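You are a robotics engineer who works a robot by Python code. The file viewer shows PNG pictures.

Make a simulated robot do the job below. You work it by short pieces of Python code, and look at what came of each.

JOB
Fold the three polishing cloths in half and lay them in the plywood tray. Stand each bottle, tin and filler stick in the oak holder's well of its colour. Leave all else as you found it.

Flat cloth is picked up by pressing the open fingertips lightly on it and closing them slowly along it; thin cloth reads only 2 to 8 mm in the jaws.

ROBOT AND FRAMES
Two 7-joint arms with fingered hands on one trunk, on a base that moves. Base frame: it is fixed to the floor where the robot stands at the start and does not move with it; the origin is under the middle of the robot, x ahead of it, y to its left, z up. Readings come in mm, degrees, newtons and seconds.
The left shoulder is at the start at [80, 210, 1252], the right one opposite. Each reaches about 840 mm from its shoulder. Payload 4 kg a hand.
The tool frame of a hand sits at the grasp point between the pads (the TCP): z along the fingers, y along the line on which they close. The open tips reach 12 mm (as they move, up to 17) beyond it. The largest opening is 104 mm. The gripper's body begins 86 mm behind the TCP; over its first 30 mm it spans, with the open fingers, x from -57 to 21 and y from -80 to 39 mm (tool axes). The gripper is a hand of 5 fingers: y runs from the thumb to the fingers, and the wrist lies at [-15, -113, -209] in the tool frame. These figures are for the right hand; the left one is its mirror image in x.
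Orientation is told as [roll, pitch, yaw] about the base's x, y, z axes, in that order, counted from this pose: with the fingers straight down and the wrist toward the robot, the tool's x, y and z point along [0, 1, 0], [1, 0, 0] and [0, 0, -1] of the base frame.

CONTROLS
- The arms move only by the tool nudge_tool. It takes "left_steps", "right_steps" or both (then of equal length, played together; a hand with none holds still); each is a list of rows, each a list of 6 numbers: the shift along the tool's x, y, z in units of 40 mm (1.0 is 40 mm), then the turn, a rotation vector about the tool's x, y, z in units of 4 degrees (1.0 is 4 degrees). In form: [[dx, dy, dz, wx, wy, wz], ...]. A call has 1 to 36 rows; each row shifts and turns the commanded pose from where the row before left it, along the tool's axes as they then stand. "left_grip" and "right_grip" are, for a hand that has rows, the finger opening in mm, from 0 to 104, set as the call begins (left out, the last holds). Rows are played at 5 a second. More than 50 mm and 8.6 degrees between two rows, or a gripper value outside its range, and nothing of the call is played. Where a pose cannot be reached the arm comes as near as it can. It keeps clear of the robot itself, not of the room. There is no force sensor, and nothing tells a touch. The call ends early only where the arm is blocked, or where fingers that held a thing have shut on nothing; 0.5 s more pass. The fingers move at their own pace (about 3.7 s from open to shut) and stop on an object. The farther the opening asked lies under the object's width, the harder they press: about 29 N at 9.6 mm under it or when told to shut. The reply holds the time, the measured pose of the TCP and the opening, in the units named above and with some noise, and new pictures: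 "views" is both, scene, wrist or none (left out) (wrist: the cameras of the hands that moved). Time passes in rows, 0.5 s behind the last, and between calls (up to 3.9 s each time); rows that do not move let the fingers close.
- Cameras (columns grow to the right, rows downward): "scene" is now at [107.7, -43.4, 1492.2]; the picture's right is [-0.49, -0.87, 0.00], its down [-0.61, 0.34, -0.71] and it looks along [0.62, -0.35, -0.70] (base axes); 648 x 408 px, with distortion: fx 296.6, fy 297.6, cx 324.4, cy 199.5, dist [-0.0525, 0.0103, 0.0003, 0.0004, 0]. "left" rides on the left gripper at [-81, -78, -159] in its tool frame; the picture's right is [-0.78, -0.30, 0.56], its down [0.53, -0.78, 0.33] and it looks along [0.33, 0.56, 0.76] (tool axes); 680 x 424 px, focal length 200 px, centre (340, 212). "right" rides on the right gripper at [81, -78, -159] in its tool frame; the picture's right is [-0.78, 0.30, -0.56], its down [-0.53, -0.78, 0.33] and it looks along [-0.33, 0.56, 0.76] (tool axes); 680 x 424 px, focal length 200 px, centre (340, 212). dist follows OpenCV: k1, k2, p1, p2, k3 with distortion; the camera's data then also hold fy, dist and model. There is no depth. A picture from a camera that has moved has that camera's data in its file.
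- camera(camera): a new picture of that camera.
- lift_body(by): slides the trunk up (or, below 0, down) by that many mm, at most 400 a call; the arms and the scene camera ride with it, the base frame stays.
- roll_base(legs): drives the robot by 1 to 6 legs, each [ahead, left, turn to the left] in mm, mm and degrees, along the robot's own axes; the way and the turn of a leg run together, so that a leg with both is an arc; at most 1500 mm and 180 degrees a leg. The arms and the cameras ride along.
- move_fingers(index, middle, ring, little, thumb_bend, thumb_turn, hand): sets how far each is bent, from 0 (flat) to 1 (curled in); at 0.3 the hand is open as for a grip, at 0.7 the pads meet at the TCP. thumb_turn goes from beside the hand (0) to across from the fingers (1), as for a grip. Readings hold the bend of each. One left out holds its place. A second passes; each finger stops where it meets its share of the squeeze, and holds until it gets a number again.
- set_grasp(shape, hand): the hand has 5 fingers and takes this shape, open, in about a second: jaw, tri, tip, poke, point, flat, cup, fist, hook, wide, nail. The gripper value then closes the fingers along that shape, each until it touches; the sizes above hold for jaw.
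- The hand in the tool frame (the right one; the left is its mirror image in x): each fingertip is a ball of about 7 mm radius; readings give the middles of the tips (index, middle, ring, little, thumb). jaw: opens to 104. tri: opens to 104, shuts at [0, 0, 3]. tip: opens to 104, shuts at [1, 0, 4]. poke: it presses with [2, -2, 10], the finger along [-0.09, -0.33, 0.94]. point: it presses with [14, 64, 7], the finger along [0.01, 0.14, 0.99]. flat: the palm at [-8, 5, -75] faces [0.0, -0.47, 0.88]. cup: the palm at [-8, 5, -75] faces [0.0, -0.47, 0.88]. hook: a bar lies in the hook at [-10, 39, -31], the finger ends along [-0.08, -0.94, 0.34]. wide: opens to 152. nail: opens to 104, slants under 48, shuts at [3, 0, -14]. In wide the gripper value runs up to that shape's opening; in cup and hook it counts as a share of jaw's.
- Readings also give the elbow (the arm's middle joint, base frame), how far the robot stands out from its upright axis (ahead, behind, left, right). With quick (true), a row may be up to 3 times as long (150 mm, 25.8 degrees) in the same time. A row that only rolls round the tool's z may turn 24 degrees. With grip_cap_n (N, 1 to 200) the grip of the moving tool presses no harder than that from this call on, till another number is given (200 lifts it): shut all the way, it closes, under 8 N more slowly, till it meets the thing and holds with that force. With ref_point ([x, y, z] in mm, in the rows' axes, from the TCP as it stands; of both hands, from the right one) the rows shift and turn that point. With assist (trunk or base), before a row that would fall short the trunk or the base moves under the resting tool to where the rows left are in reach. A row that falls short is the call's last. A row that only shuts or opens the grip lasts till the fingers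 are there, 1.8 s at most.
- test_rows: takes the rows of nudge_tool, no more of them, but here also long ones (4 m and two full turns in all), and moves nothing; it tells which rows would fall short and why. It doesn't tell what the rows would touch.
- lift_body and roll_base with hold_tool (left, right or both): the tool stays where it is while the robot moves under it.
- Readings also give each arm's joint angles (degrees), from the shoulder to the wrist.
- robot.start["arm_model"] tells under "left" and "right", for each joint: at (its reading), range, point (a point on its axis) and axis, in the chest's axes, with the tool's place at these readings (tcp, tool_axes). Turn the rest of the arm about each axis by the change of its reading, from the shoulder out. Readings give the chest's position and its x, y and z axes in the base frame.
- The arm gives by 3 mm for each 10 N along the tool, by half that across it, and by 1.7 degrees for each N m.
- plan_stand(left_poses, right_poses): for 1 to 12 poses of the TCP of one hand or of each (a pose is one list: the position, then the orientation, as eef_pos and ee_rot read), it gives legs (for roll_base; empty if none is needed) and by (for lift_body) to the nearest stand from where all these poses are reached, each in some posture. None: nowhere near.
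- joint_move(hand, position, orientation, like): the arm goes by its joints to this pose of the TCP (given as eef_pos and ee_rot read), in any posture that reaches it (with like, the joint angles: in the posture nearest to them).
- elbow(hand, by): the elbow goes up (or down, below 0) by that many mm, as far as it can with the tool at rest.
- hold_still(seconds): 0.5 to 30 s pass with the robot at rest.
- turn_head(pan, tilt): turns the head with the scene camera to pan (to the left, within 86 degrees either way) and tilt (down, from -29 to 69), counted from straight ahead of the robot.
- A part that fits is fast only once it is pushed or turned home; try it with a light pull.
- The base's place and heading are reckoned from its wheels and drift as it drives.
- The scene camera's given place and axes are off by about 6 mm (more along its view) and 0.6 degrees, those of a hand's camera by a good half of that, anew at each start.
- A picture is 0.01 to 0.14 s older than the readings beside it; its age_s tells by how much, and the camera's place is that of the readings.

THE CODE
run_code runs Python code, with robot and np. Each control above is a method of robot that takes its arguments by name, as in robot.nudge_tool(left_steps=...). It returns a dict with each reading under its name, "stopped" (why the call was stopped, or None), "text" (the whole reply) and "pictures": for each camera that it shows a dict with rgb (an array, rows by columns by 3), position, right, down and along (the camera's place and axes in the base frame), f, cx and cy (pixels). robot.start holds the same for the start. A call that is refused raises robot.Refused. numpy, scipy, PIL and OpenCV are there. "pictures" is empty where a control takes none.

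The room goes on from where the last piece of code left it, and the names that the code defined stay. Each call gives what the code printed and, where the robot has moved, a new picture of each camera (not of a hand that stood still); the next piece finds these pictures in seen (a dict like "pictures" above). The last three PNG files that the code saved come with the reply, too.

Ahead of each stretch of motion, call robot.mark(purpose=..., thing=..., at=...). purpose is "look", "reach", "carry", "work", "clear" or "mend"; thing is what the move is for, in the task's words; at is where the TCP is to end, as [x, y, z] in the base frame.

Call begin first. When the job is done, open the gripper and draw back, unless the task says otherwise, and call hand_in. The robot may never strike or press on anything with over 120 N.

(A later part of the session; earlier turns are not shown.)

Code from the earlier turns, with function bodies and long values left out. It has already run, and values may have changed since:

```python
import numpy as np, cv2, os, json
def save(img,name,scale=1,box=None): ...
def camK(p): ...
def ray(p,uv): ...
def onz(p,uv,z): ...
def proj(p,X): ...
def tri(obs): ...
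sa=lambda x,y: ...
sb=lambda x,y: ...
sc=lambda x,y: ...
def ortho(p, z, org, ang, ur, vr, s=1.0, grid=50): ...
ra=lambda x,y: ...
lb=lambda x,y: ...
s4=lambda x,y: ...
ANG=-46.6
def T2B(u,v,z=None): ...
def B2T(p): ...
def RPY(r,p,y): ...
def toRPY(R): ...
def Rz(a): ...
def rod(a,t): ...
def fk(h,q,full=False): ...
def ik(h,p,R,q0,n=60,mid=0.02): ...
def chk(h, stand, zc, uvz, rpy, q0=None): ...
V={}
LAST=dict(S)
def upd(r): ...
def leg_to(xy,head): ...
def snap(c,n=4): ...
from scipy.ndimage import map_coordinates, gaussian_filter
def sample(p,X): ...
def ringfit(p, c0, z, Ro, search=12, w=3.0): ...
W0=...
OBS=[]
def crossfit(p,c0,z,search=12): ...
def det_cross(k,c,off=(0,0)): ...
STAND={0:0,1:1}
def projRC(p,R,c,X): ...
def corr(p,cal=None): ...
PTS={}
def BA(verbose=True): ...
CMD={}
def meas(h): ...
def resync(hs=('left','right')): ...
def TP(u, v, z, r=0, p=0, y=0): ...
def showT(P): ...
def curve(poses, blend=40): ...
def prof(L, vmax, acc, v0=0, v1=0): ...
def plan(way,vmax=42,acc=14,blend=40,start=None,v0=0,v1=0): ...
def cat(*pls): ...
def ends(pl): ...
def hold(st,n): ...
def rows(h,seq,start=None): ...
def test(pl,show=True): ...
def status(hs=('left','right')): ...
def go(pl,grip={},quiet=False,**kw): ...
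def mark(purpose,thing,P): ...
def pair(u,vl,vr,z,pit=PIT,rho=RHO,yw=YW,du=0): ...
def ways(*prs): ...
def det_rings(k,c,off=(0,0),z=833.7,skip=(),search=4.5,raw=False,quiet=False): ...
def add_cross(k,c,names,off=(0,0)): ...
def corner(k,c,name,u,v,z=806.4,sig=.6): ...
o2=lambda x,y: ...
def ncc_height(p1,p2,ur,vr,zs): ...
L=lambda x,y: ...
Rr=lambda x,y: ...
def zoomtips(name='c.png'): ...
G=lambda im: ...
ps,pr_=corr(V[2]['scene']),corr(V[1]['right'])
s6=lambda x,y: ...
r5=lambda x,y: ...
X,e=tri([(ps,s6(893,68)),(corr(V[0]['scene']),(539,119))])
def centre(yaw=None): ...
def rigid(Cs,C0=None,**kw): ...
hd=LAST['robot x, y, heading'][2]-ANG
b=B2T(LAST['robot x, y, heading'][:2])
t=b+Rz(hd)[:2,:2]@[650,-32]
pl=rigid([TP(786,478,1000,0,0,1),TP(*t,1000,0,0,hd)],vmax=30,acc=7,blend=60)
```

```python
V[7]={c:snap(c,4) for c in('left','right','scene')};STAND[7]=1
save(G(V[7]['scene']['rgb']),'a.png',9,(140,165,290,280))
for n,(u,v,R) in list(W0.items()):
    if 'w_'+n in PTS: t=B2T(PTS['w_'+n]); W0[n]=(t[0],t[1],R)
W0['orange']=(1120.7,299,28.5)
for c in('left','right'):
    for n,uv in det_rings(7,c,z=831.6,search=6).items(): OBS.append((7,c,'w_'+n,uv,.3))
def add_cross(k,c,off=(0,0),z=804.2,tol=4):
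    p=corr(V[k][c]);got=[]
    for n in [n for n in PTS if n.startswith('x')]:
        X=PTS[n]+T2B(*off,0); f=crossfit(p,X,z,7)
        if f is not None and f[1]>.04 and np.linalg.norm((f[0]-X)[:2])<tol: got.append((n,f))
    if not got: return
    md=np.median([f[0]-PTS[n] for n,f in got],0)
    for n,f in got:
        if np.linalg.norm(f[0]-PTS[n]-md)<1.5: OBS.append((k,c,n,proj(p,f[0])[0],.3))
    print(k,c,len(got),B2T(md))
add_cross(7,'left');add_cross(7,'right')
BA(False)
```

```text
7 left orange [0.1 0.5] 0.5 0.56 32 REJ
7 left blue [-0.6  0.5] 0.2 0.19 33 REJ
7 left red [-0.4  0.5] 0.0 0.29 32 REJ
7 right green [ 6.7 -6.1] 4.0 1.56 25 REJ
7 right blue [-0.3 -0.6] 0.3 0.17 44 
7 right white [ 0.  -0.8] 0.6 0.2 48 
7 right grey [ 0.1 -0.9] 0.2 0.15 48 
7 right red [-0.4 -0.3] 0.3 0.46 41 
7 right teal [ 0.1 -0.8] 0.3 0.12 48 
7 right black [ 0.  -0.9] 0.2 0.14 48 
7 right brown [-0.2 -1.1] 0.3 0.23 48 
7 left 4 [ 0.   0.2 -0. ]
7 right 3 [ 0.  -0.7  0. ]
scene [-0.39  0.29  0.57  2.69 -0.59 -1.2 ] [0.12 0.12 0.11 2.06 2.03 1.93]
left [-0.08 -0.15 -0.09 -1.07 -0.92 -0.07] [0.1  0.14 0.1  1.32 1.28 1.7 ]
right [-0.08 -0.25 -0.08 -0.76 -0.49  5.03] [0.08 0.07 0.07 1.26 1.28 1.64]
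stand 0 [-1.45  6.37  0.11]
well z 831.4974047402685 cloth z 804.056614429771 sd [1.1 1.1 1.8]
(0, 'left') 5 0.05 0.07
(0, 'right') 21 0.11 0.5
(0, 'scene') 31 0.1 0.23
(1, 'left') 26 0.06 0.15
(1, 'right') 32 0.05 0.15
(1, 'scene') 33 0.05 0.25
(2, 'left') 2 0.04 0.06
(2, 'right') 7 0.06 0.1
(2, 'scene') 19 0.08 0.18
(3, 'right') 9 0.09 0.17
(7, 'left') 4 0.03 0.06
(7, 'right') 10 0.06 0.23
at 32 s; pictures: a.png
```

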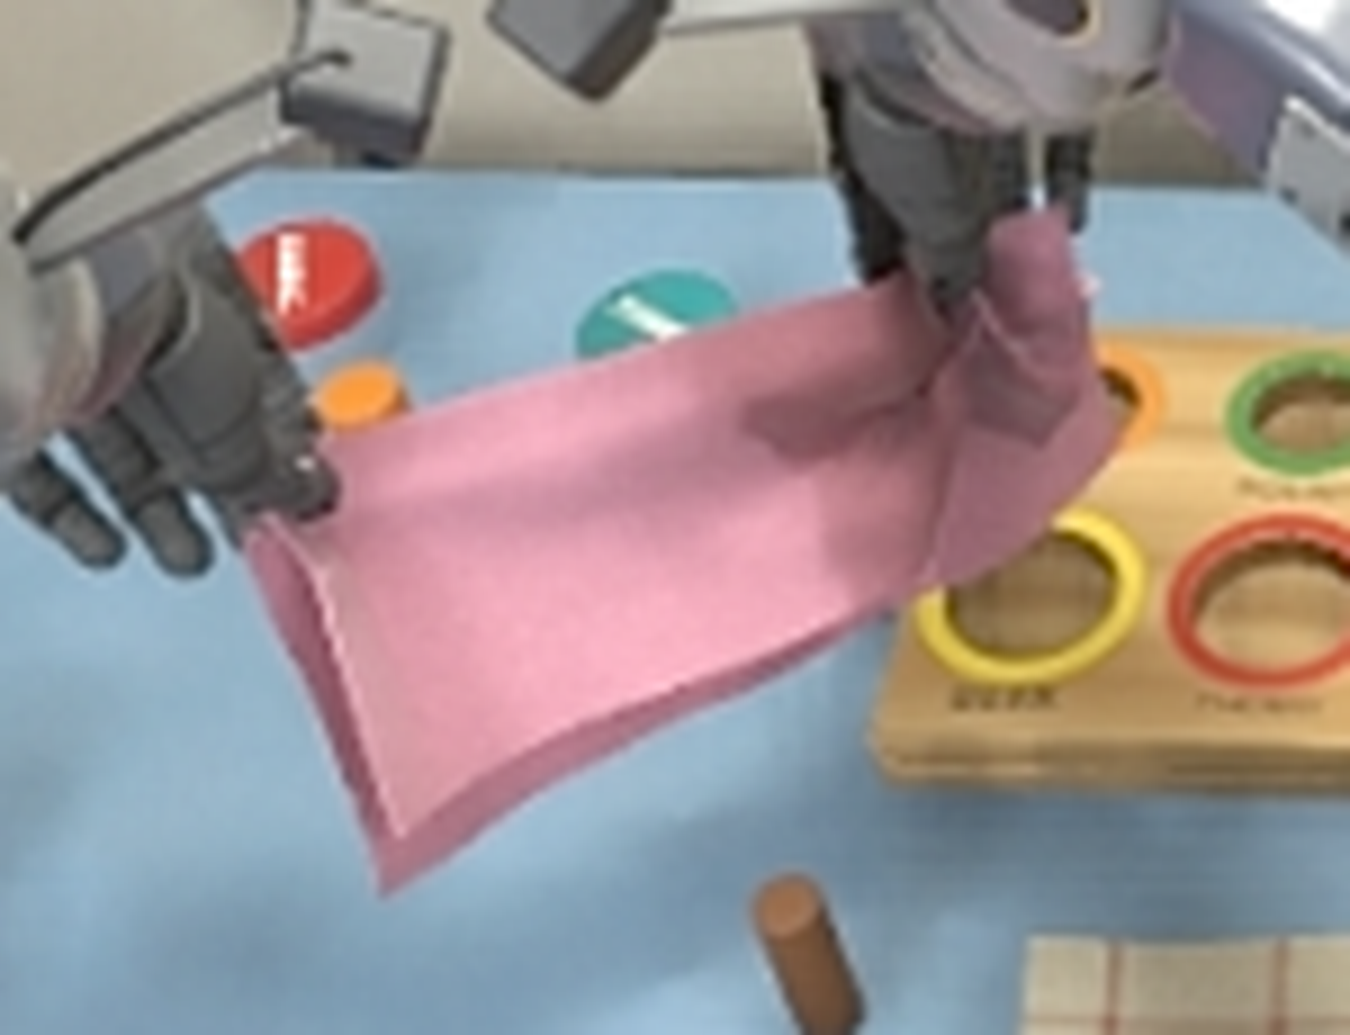

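```python
def drive(u,v,hd,**kw):
    x0=np.array(LAST['robot x, y, heading']); r=upd(robot.roll_base(legs=[leg_to(T2B(u,v),hd+ANG)],**kw))
    x1=np.array(LAST['robot x, y, heading']); Q=Rz(x1[2]-x0[2])
    for h in CMD: CMD[h]=(Q@(CMD[h][0]-[*x0[:2],0])+[*x1[:2],0],Q@CMD[h][1])
    print('base',B2T(x1[:2]),round(x1[2]-ANG,1),r['stopped']); return r
r=drive(410,-140,0.5); status()
r=upd(robot.turn_head(pan=12,tilt=48))
```

```text
base [ 413.2 -142.9] 1.3 None
left at [1060.3  -87.3 1001.1   -8.    -1.6    0.5] err [-1.6 -8.2  1.1] [ 0.  -0.1 -0.6] w 0.3 q [-15.7, 48.8, 0.7, 71.0, -3.3, -80.5, 16.4]
   tips [[-4.0, 15.9, 4.8], [10.5, 0.8, 1.6], [28.5, 2.0, -0.4], [42.0, 2.9, -11.4], [-4.3, 3.8, -2.1]] bend [0.62, 0.72, 0.71, 0.72, 0.76, 1.0] elbow [ 694.2   16.6 1038. ]
right at [1063.2 -247.1 1000.2    8.2   -1.5    0.6] err [-2.4 -6.   0.2] [ 0.2  0.  -0.5] w 5.4 q [18.6, 54.3, -43.5, 75.2, 25.9, -77.3, 30.3]
   tips [[6.1, -0.1, 2.8], [-11.0, 22.1, 1.9], [-26.7, 7.8, -0.6], [-42.5, 9.3, -11.8], [-7.6, 6.1, -3.1]] bend [0.71, 0.6, 0.7, 0.7, 0.76, 1.0] elbow [ 716.7 -434.1 1064. ]
t 34.6 chest [ 416.4 -143.1 1250.6] stopped None
at 36 s; pictures: scene, right, left
```

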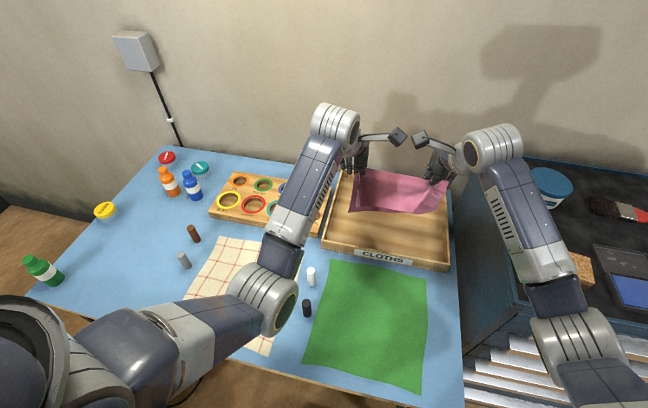

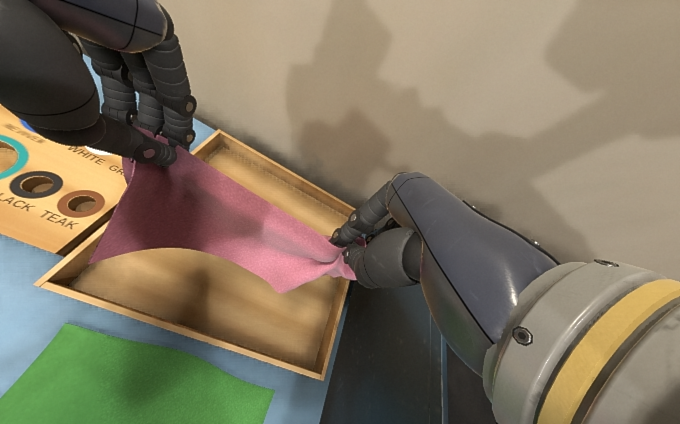

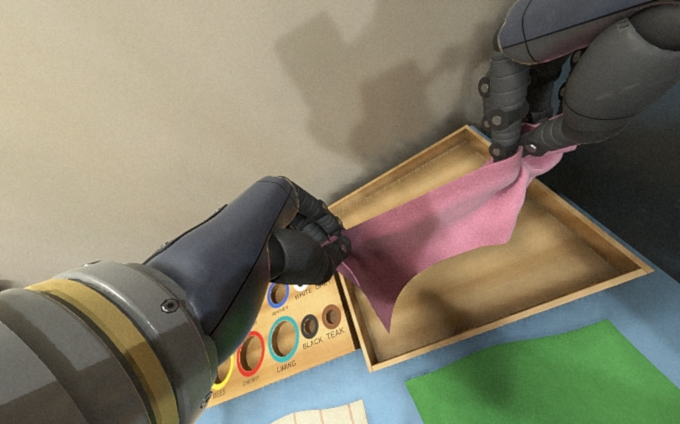

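```python
def resync2():
    # commanded pose from the hand cameras' told poses (averaged), less noisy than one reading
    resync()
resync()
V[8]={c:snap(c,4) for c in('left','right','scene')};STAND[8]=2
a=ortho(corr(V[8]['left']),842,(0,0),ANG,(900,1300),(-380,20),2,50);b=ortho(corr(V[8]['right']),842,(0,0),ANG,(900,1300),(-380,20),2,50)
save(np.hstack([a,b]),'a.png')
save(G(V[8]['scene']['rgb']),'b.png',9,(320,125,480,280))
for c in('left','right','scene'): det_rings(8,c,z=831.5,search=12)
```

```text
8 left blue [ 1.9 -2.2] -0.1 0.22 33 REJ
8 left red [ 1.9 -2.1] -0.0 0.35 39 REJ
8 left teal [ 2.1 -2.4] 0.2 0.15 48 
8 left black [ 2.  -2.6] 0.1 0.12 48 
8 left brown [ 1.7 -2.8] 0.3 0.23 48 
8 right grey [15.9  0.5] -4.0 1.24 35 REJ
8 right black [ 2.4 -2.4] 0.3 0.09 48 
8 right brown [ 2.1 -2.5] 0.5 0.13 48 
8 scene orange [ 1.6 -2.1] 1.0 1.25 44 REJ
8 scene green [ 1.4 -2.5] 0.6 0.58 48 
8 scene blue [ 0.2 -3.6] -0.6 0.74 22 REJ
8 scene grey [ 6.8 -2.4] -0.9 1.85 28 REJ
8 scene yellow [ 1.5 -2.1] 0.7 0.57 46 
8 scene red [ 1.2 -1.9] 0.4 0.5 48 
8 scene teal [ 1.3 -2.5] 0.2 0.7 22 REJ
8 scene black [18.  -1.7] 0.3 1.34 21 REJ
8 scene brown [ 1.5 -4.2] -3.4 1.31 28 REJ
at 36 s; pictures: a.png, b.png
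```

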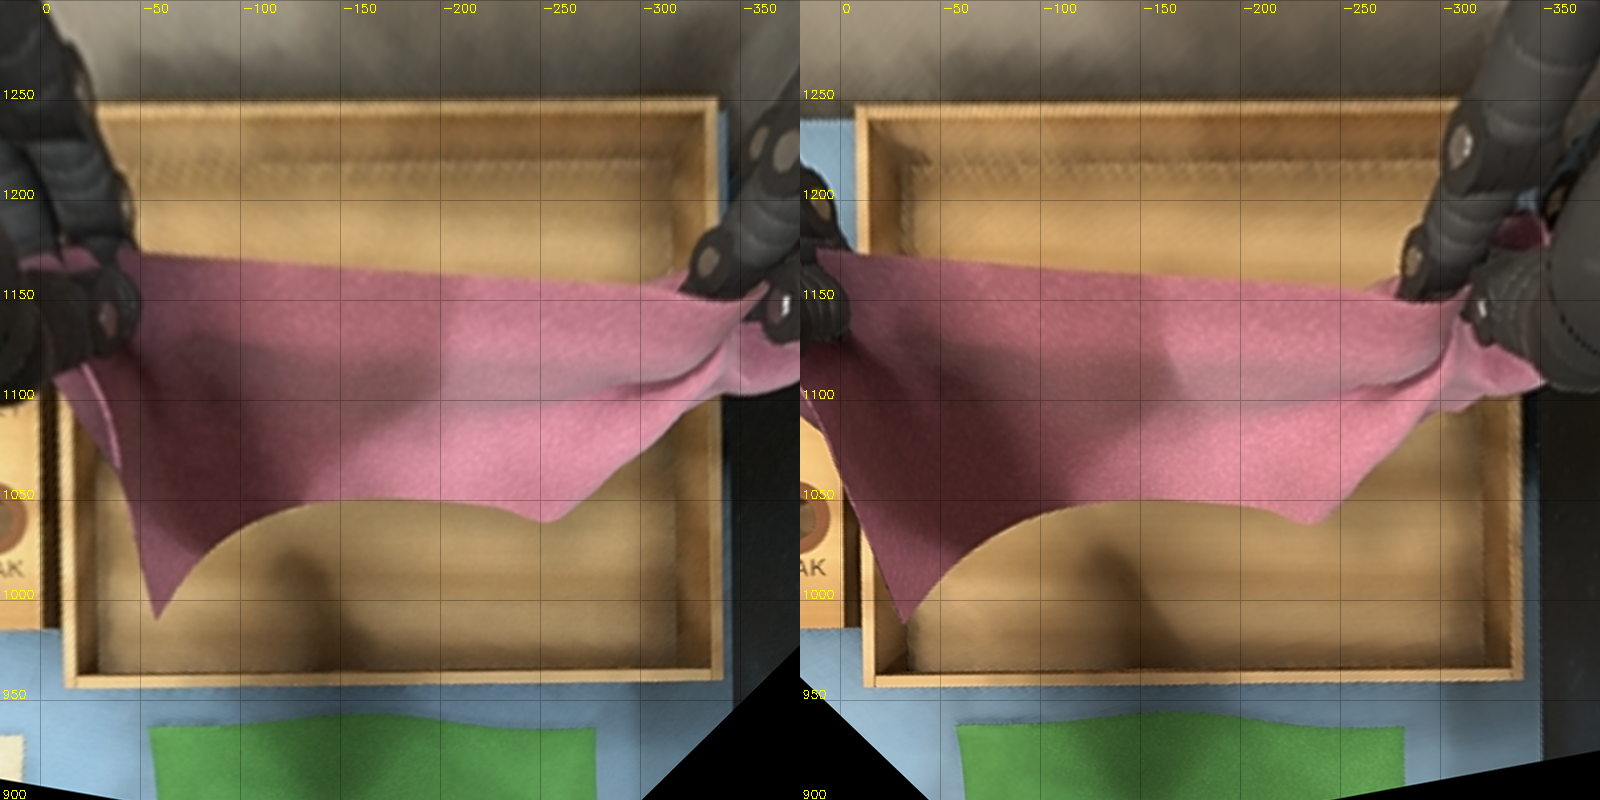

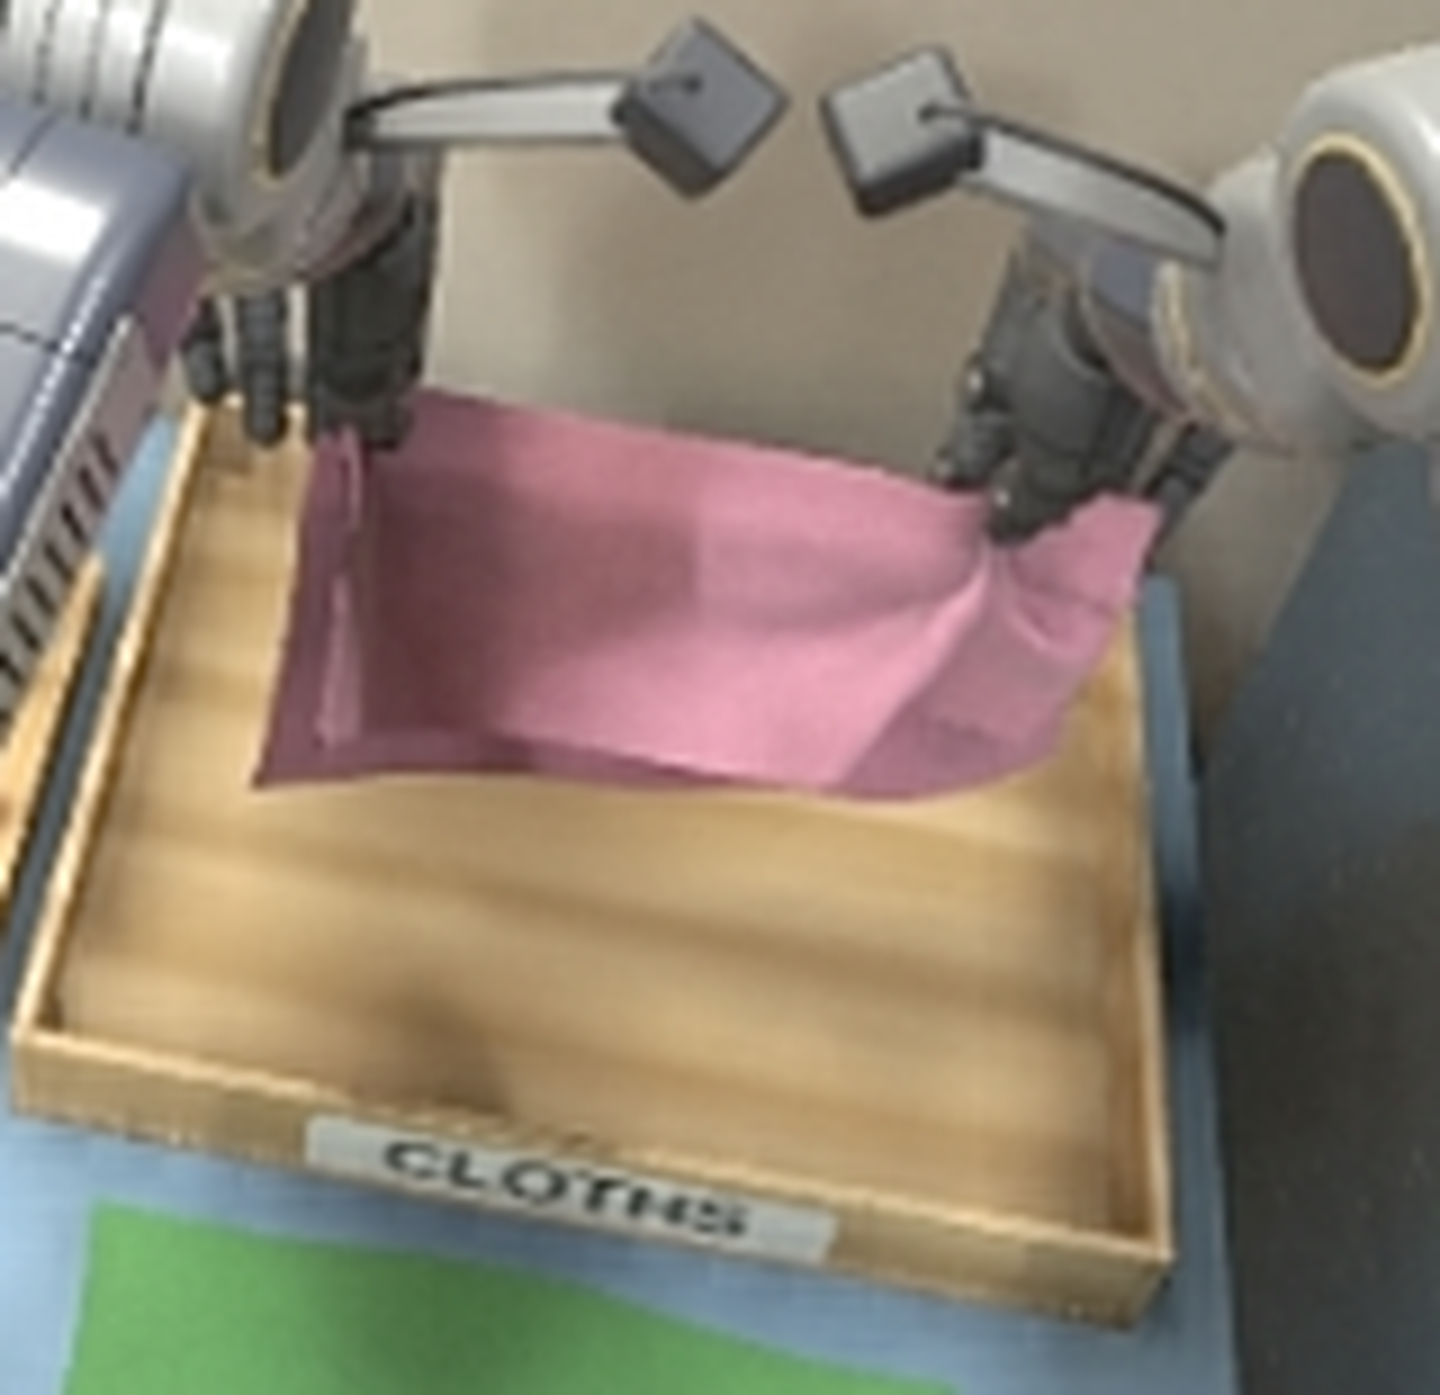

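```python
def lift(by,**kw):
    z0=LAST['chest position'][2]; r=upd(robot.lift_body(by=by,**kw)); resync(); print('chest z',LAST['chest position'][2],r['stopped']); return r
mark('carry','pink polishing cloth',TP(1180,-175,825))
lift(-70); status()
pl=rigid([TP(1066,-175,895,0,0,.5),TP(1110,-175,845,0,0,.5),TP(1182,-175,826,0,0,.5)],vmax=16,acc=4,blend=40)
if test(pl):
    r=go(pl); a,b=zoomtips()
```

```text
chest z 1180.9 None
left at [1060.1  -86.8  931.7   -8.    -1.6    0.6] err [0. 0. 0.] [-0. -0. -0.] w 0.3 q [-15.7, 48.8, 0.7, 71.1, -3.3, -80.5, 16.5]
   tips [[-4.0, 15.9, 4.8], [10.5, 0.8, 1.6], [28.5, 2.0, -0.4], [42.0, 2.9, -11.4], [-4.3, 3.8, -2.1]] bend [0.62, 0.72, 0.71, 0.72, 0.76, 1.0] elbow [694.2  16.6 968. ]
right at [1062.8 -245.8  930.9    8.2   -1.5    0.6] err [0. 0. 0.] [-0.  0.  0.] w 5.4 q [18.6, 54.3, -43.5, 75.3, 25.9, -77.3, 30.4]
   tips [[6.1, -0.1, 2.8], [-11.0, 22.1, 1.9], [-26.7, 7.8, -0.6], [-42.5, 9.3, -11.8], [-7.6, 6.1, -3.1]] bend [0.71, 0.6, 0.7, 0.7, 0.76, 1.0] elbow [ 716.7 -434.1  994. ]
t 37.6 chest [ 416.2 -142.  1180.9] stopped None
15 rows: left hand would fall short: row 14 (row 14: joint 4 at its end (1 is at the shoulder); short by 3.0 mm and 0.0 degrees; the last pose is in reach with the trunk moved by -50.0 mm; with assist the robot looks for a place from which the rows are in reach)
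at 38 s; pictures: scene, right, left
```

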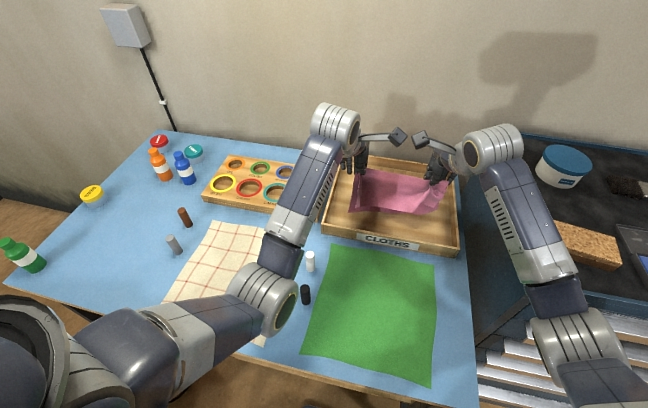

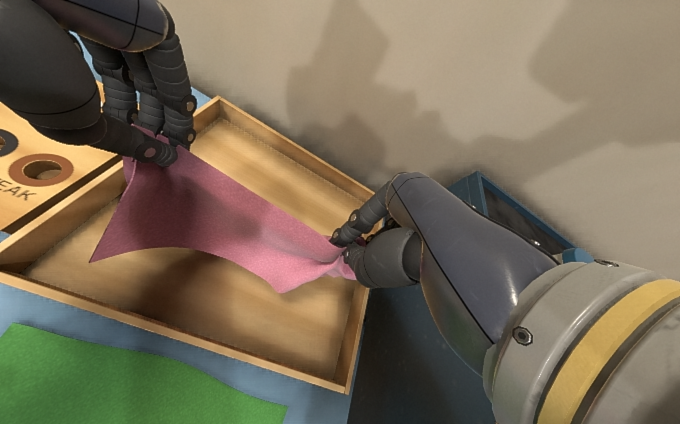

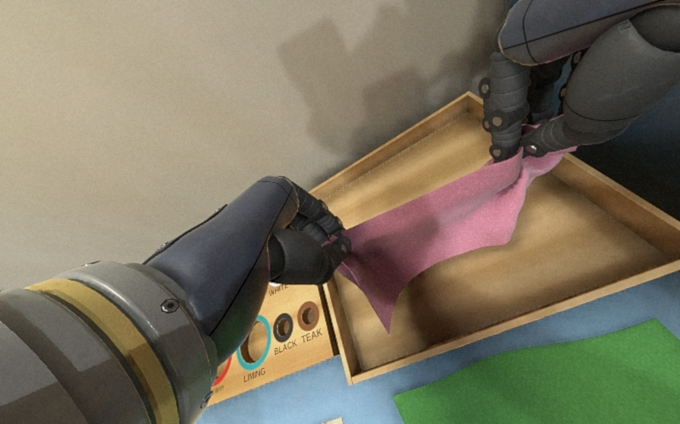

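```python
pl=rigid([TP(1066,-175,895,0,0,.5),TP(1110,-175,845,0,-2,.5),TP(1178,-175,826,0,-5,.5)],vmax=16,acc=4,blend=40)
if test(pl):
    r=go(pl); a,b=zoomtips()
    save(G(snap('scene')['rgb']),'b.png',9,(320,125,480,260))
```

```text
15 rows: every row is in reach
left at [1178.1  -96.   825.5   -7.9   -6.2   -0.2] err [ 0.9 -0.5 -0.9] [ 0.1  0.4 -0.3] w 0.3 q [-13.6, 65.3, 0.3, 17.5, -3.7, -38.8, 16.3]
   tips [[-4.0, 15.9, 4.8], [10.5, 0.8, 1.6], [28.5, 2.0, -0.4], [42.0, 2.9, -11.4], [-4.3, 3.8, -2.1]] bend [0.62, 0.72, 0.71, 0.72, 0.76, 1.0] elbow [ 745.9   13.1 1037. ]
right at [1179.7 -254.7  825.     8.3   -6.2    0.2] err [ 1.  -0.3 -0.6] [0.1 0.3 0.1] w 5.4 q [5.6, 61.8, -39.5, 29.4, 30.0, -41.6, 18.0]
   tips [[6.1, -0.1, 2.8], [-11.0, 22.1, 1.9], [-27.3, 7.3, 1.0], [-42.5, 9.3, -11.8], [-7.6, 6.1, -3.1]] bend [0.71, 0.6, 0.7, 0.7, 0.76, 1.0] elbow [ 752.  -382.2 1026. ]
t 42.1 chest [ 417.  -141.9 1180.9] stopped None
at 42 s; pictures: scene, right, left, c.png, b.png
```

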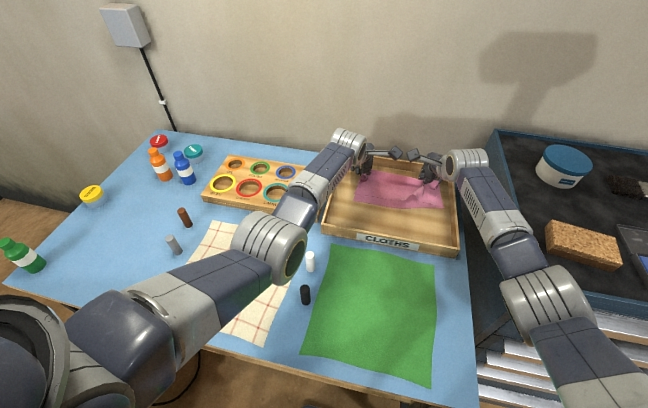

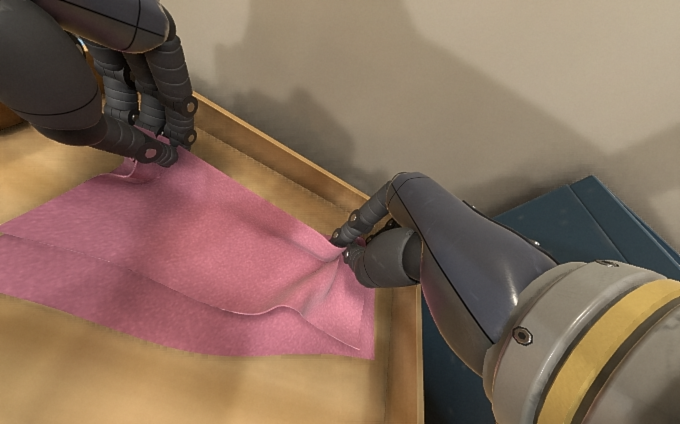

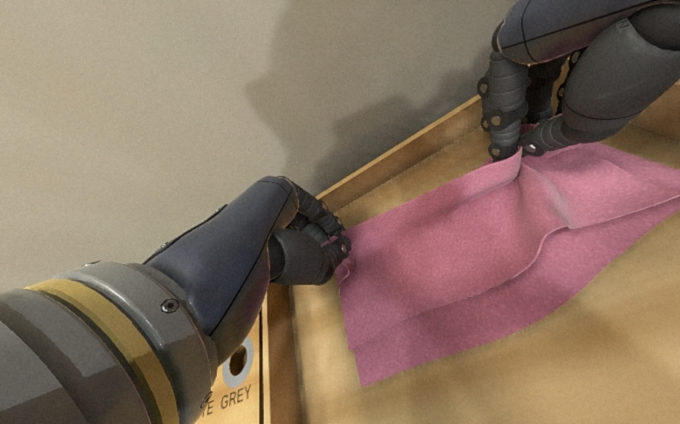

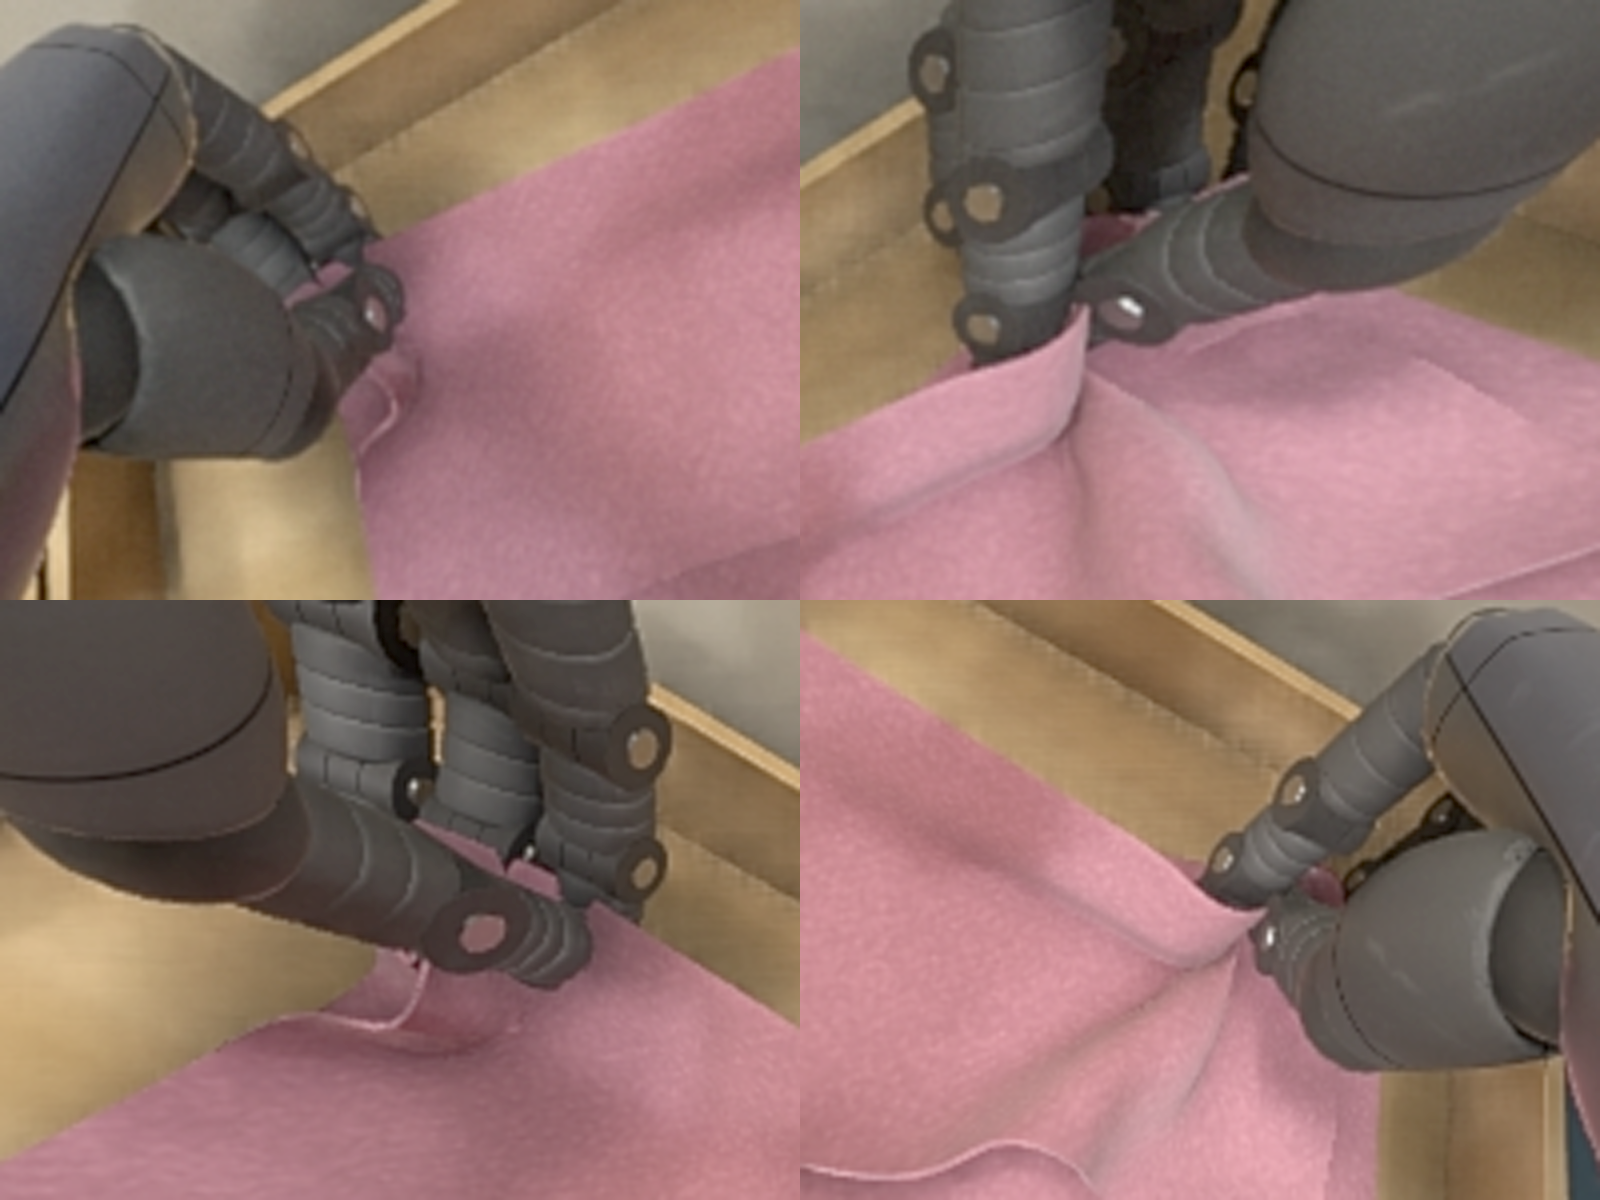

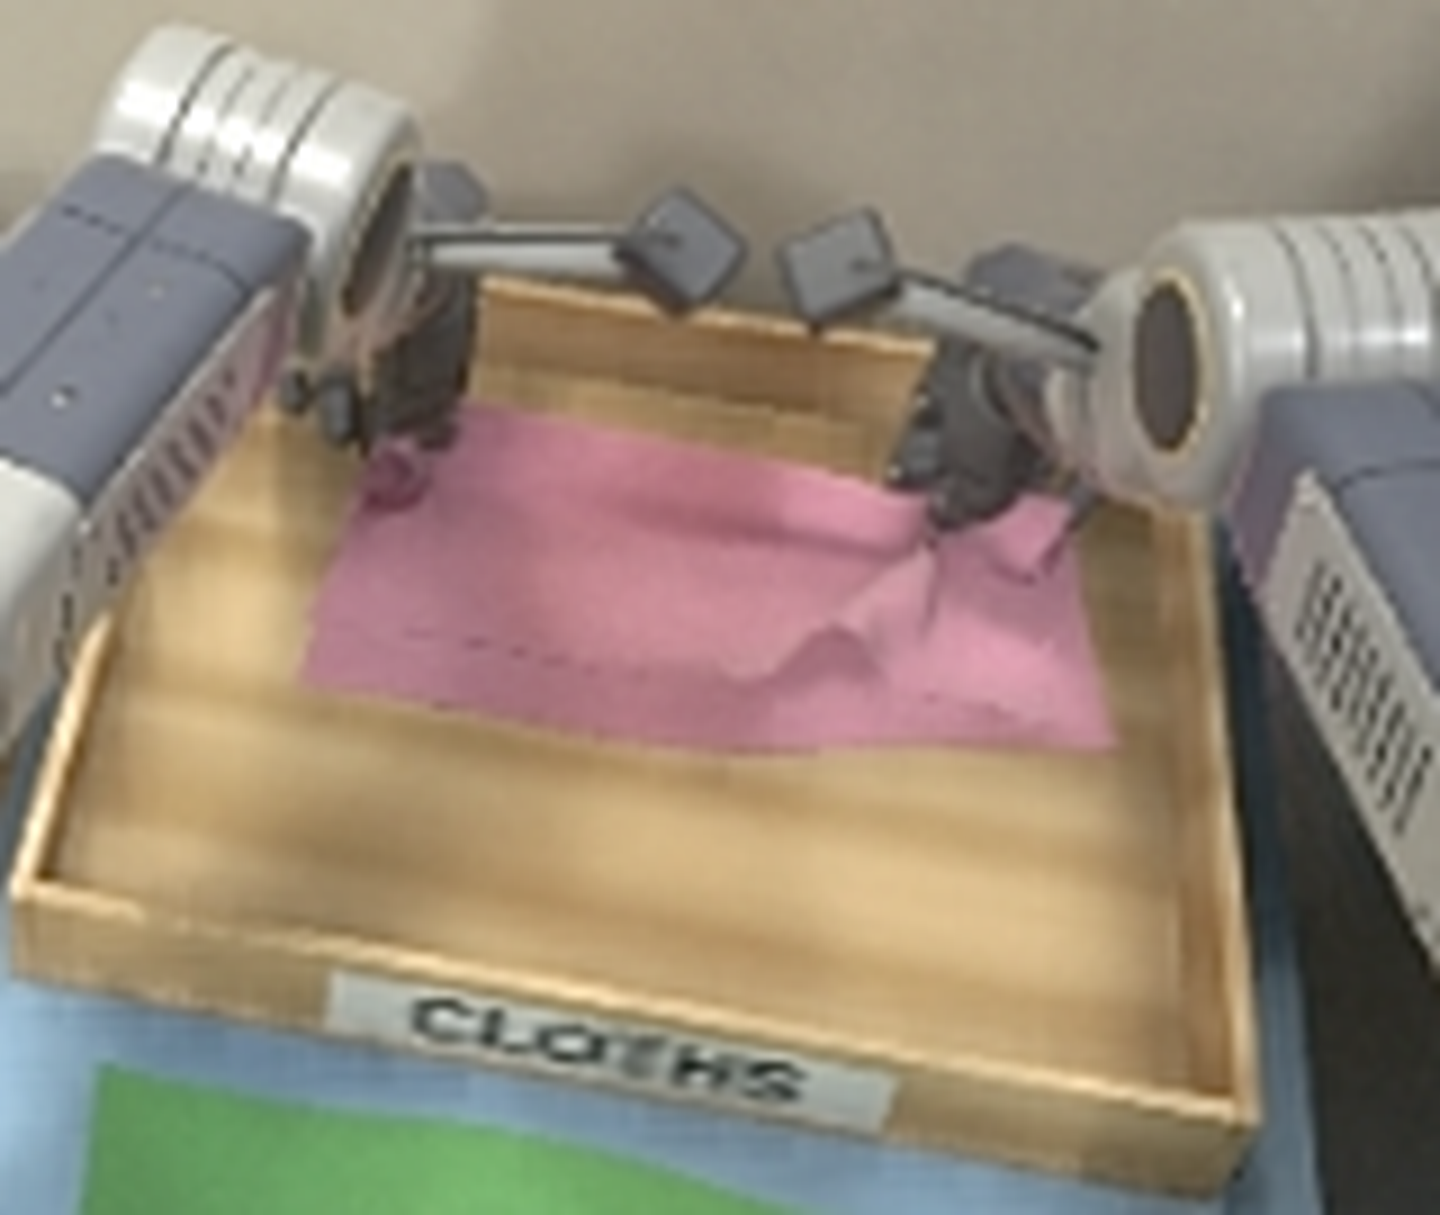

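```python
def trayview(a,b,z=812,name='a.png',ur=(950,1260)):
    x=ortho(corr(a),z,(0,0),ANG,ur,(-345,-5),2.3,50);y=ortho(corr(b),z,(0,0),ANG,ur,(-345,-5),2.3,50)
    save(G(np.hstack([x,y])),name)
trayview(a,b)
def ncc_z(p1,p2,ur,vr,zs):
    out=[]
    for z in zs:
        a=ortho(p1,z,(0,0),ANG,ur,vr,1.5,0).astype(np.float32).mean(2); b=ortho(p2,z,(0,0),ANG,ur,vr,1.5,0).astype(np.float32).mean(2)
        a=gaussian_filter(a,1)-gaussian_filter(a,5); b=gaussian_filter(b,1)-gaussian_filter(b,5)
        m=cv2.matchTemplate(a,b[1:-1,:],cv2.TM_CCOEFF_NORMED); out.append(float(m.max()))
    i=int(np.argmax(out)); return float(zs[i]),round(out[i],2)
zs=np.arange(795,835,.5)
print('bottom layer',ncc_z(corr(a),corr(b),(1075,1092),(-200,-130),zs))
print('top layer',ncc_z(corr(a),corr(b),(1108,1135),(-190,-120),zs))
print('floor',ncc_z(corr(a),corr(b),(1195,1225),(-220,-130),zs))
```

```text
bottom layer (811.5, 0.83)
top layer (812.5, 0.88)
floor (834.5, 0.82)
at 42 s; pictures: a.png
```

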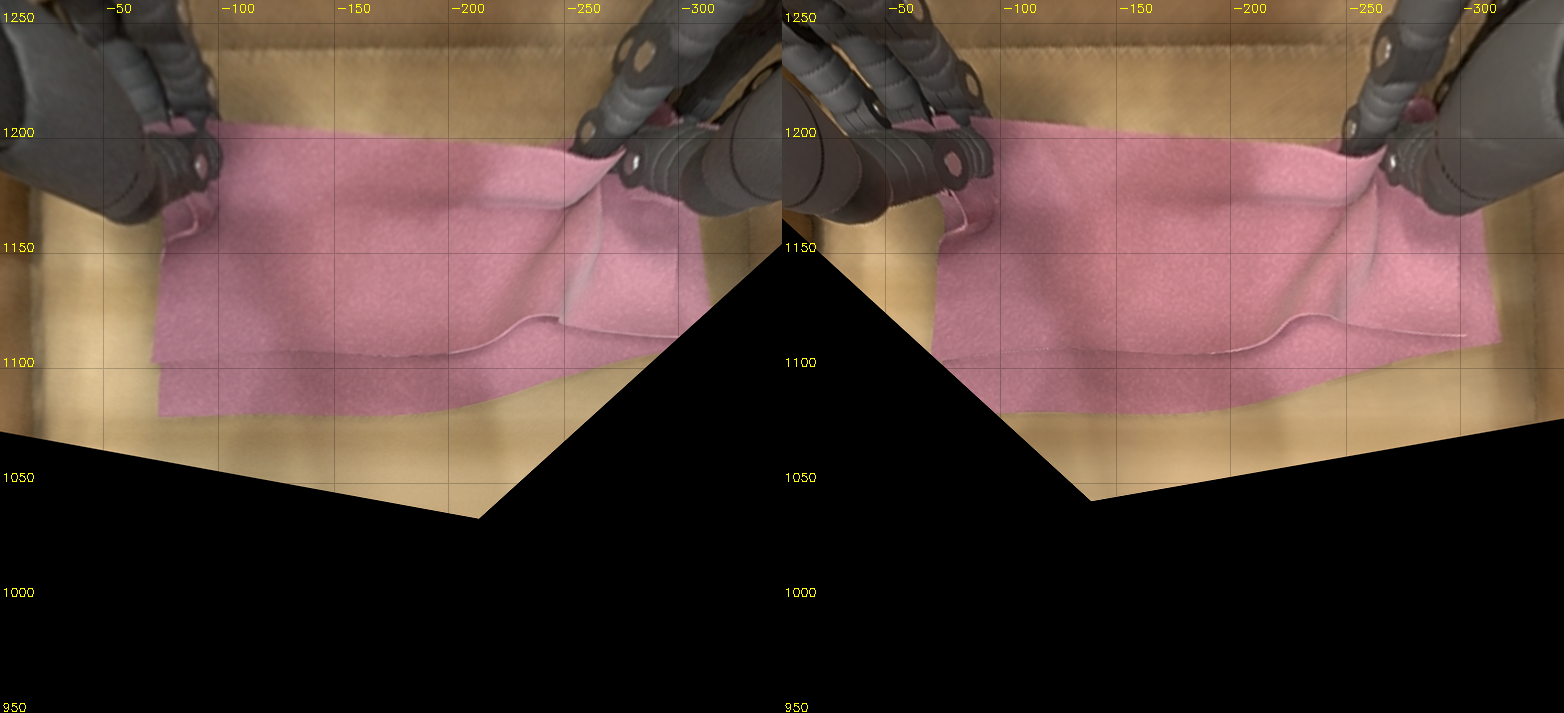

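```python
def shifted(h,du=0,dv=0,dz=0,P=None):
    P=P or CMD[h]; return P[0]+T2B(du,dv,dz),P[1]
pl=plan({'left':[shifted('left',0,0,-4)],'right':[shifted('right',0,0,-1.5)]},vmax=2,acc=2)
pl=cat(pl,hold(ends(pl),5))
mark('clear','pink polishing cloth',TP(1178,-175,823))
r=go(pl,{'left':36,'right':36})
a,b=zoomtips(); trayview(a,b)
```

```text
left at [1178.3  -95.3  822.7   -7.9   -6.2   -0.1] err [1.1 0.3 0.3] [ 0.1  0.4 -0.2] w 37.4 q [-13.5, 65.6, 0.3, 16.3, -3.6, -38.0, 16.3]
   tips [[-5.8, 26.2, 4.2], [11.0, 26.0, 3.5], [25.9, 24.7, 0.0], [43.2, 27.7, -10.9], [0.1, -25.9, 2.7]] bend [0.56, 0.56, 0.56, 0.56, 0.56, 1.0] elbow [ 747.3   13.1 1039. ]
right at [1178.7 -253.8  823.8    8.4   -6.3    0.2] err [-0.   0.7 -0.3] [0.2 0.2 0.1] w 36.7 q [5.6, 61.6, -39.5, 29.6, 29.8, -41.4, 18.2]
   tips [[6.7, 25.0, 3.9], [-11.6, 24.7, 3.7], [-27.0, 25.9, -0.3], [-43.6, 27.7, -12.9], [0.4, -26.5, 3.6]] bend [0.56, 0.56, 0.56, 0.56, 0.56, 1.0] elbow [ 751.3 -382.9 1025. ]
t 44.5 chest [ 416.6 -141.9 1180.9] stopped None
at 44 s; pictures: scene, right, left, c.png, a.png
```

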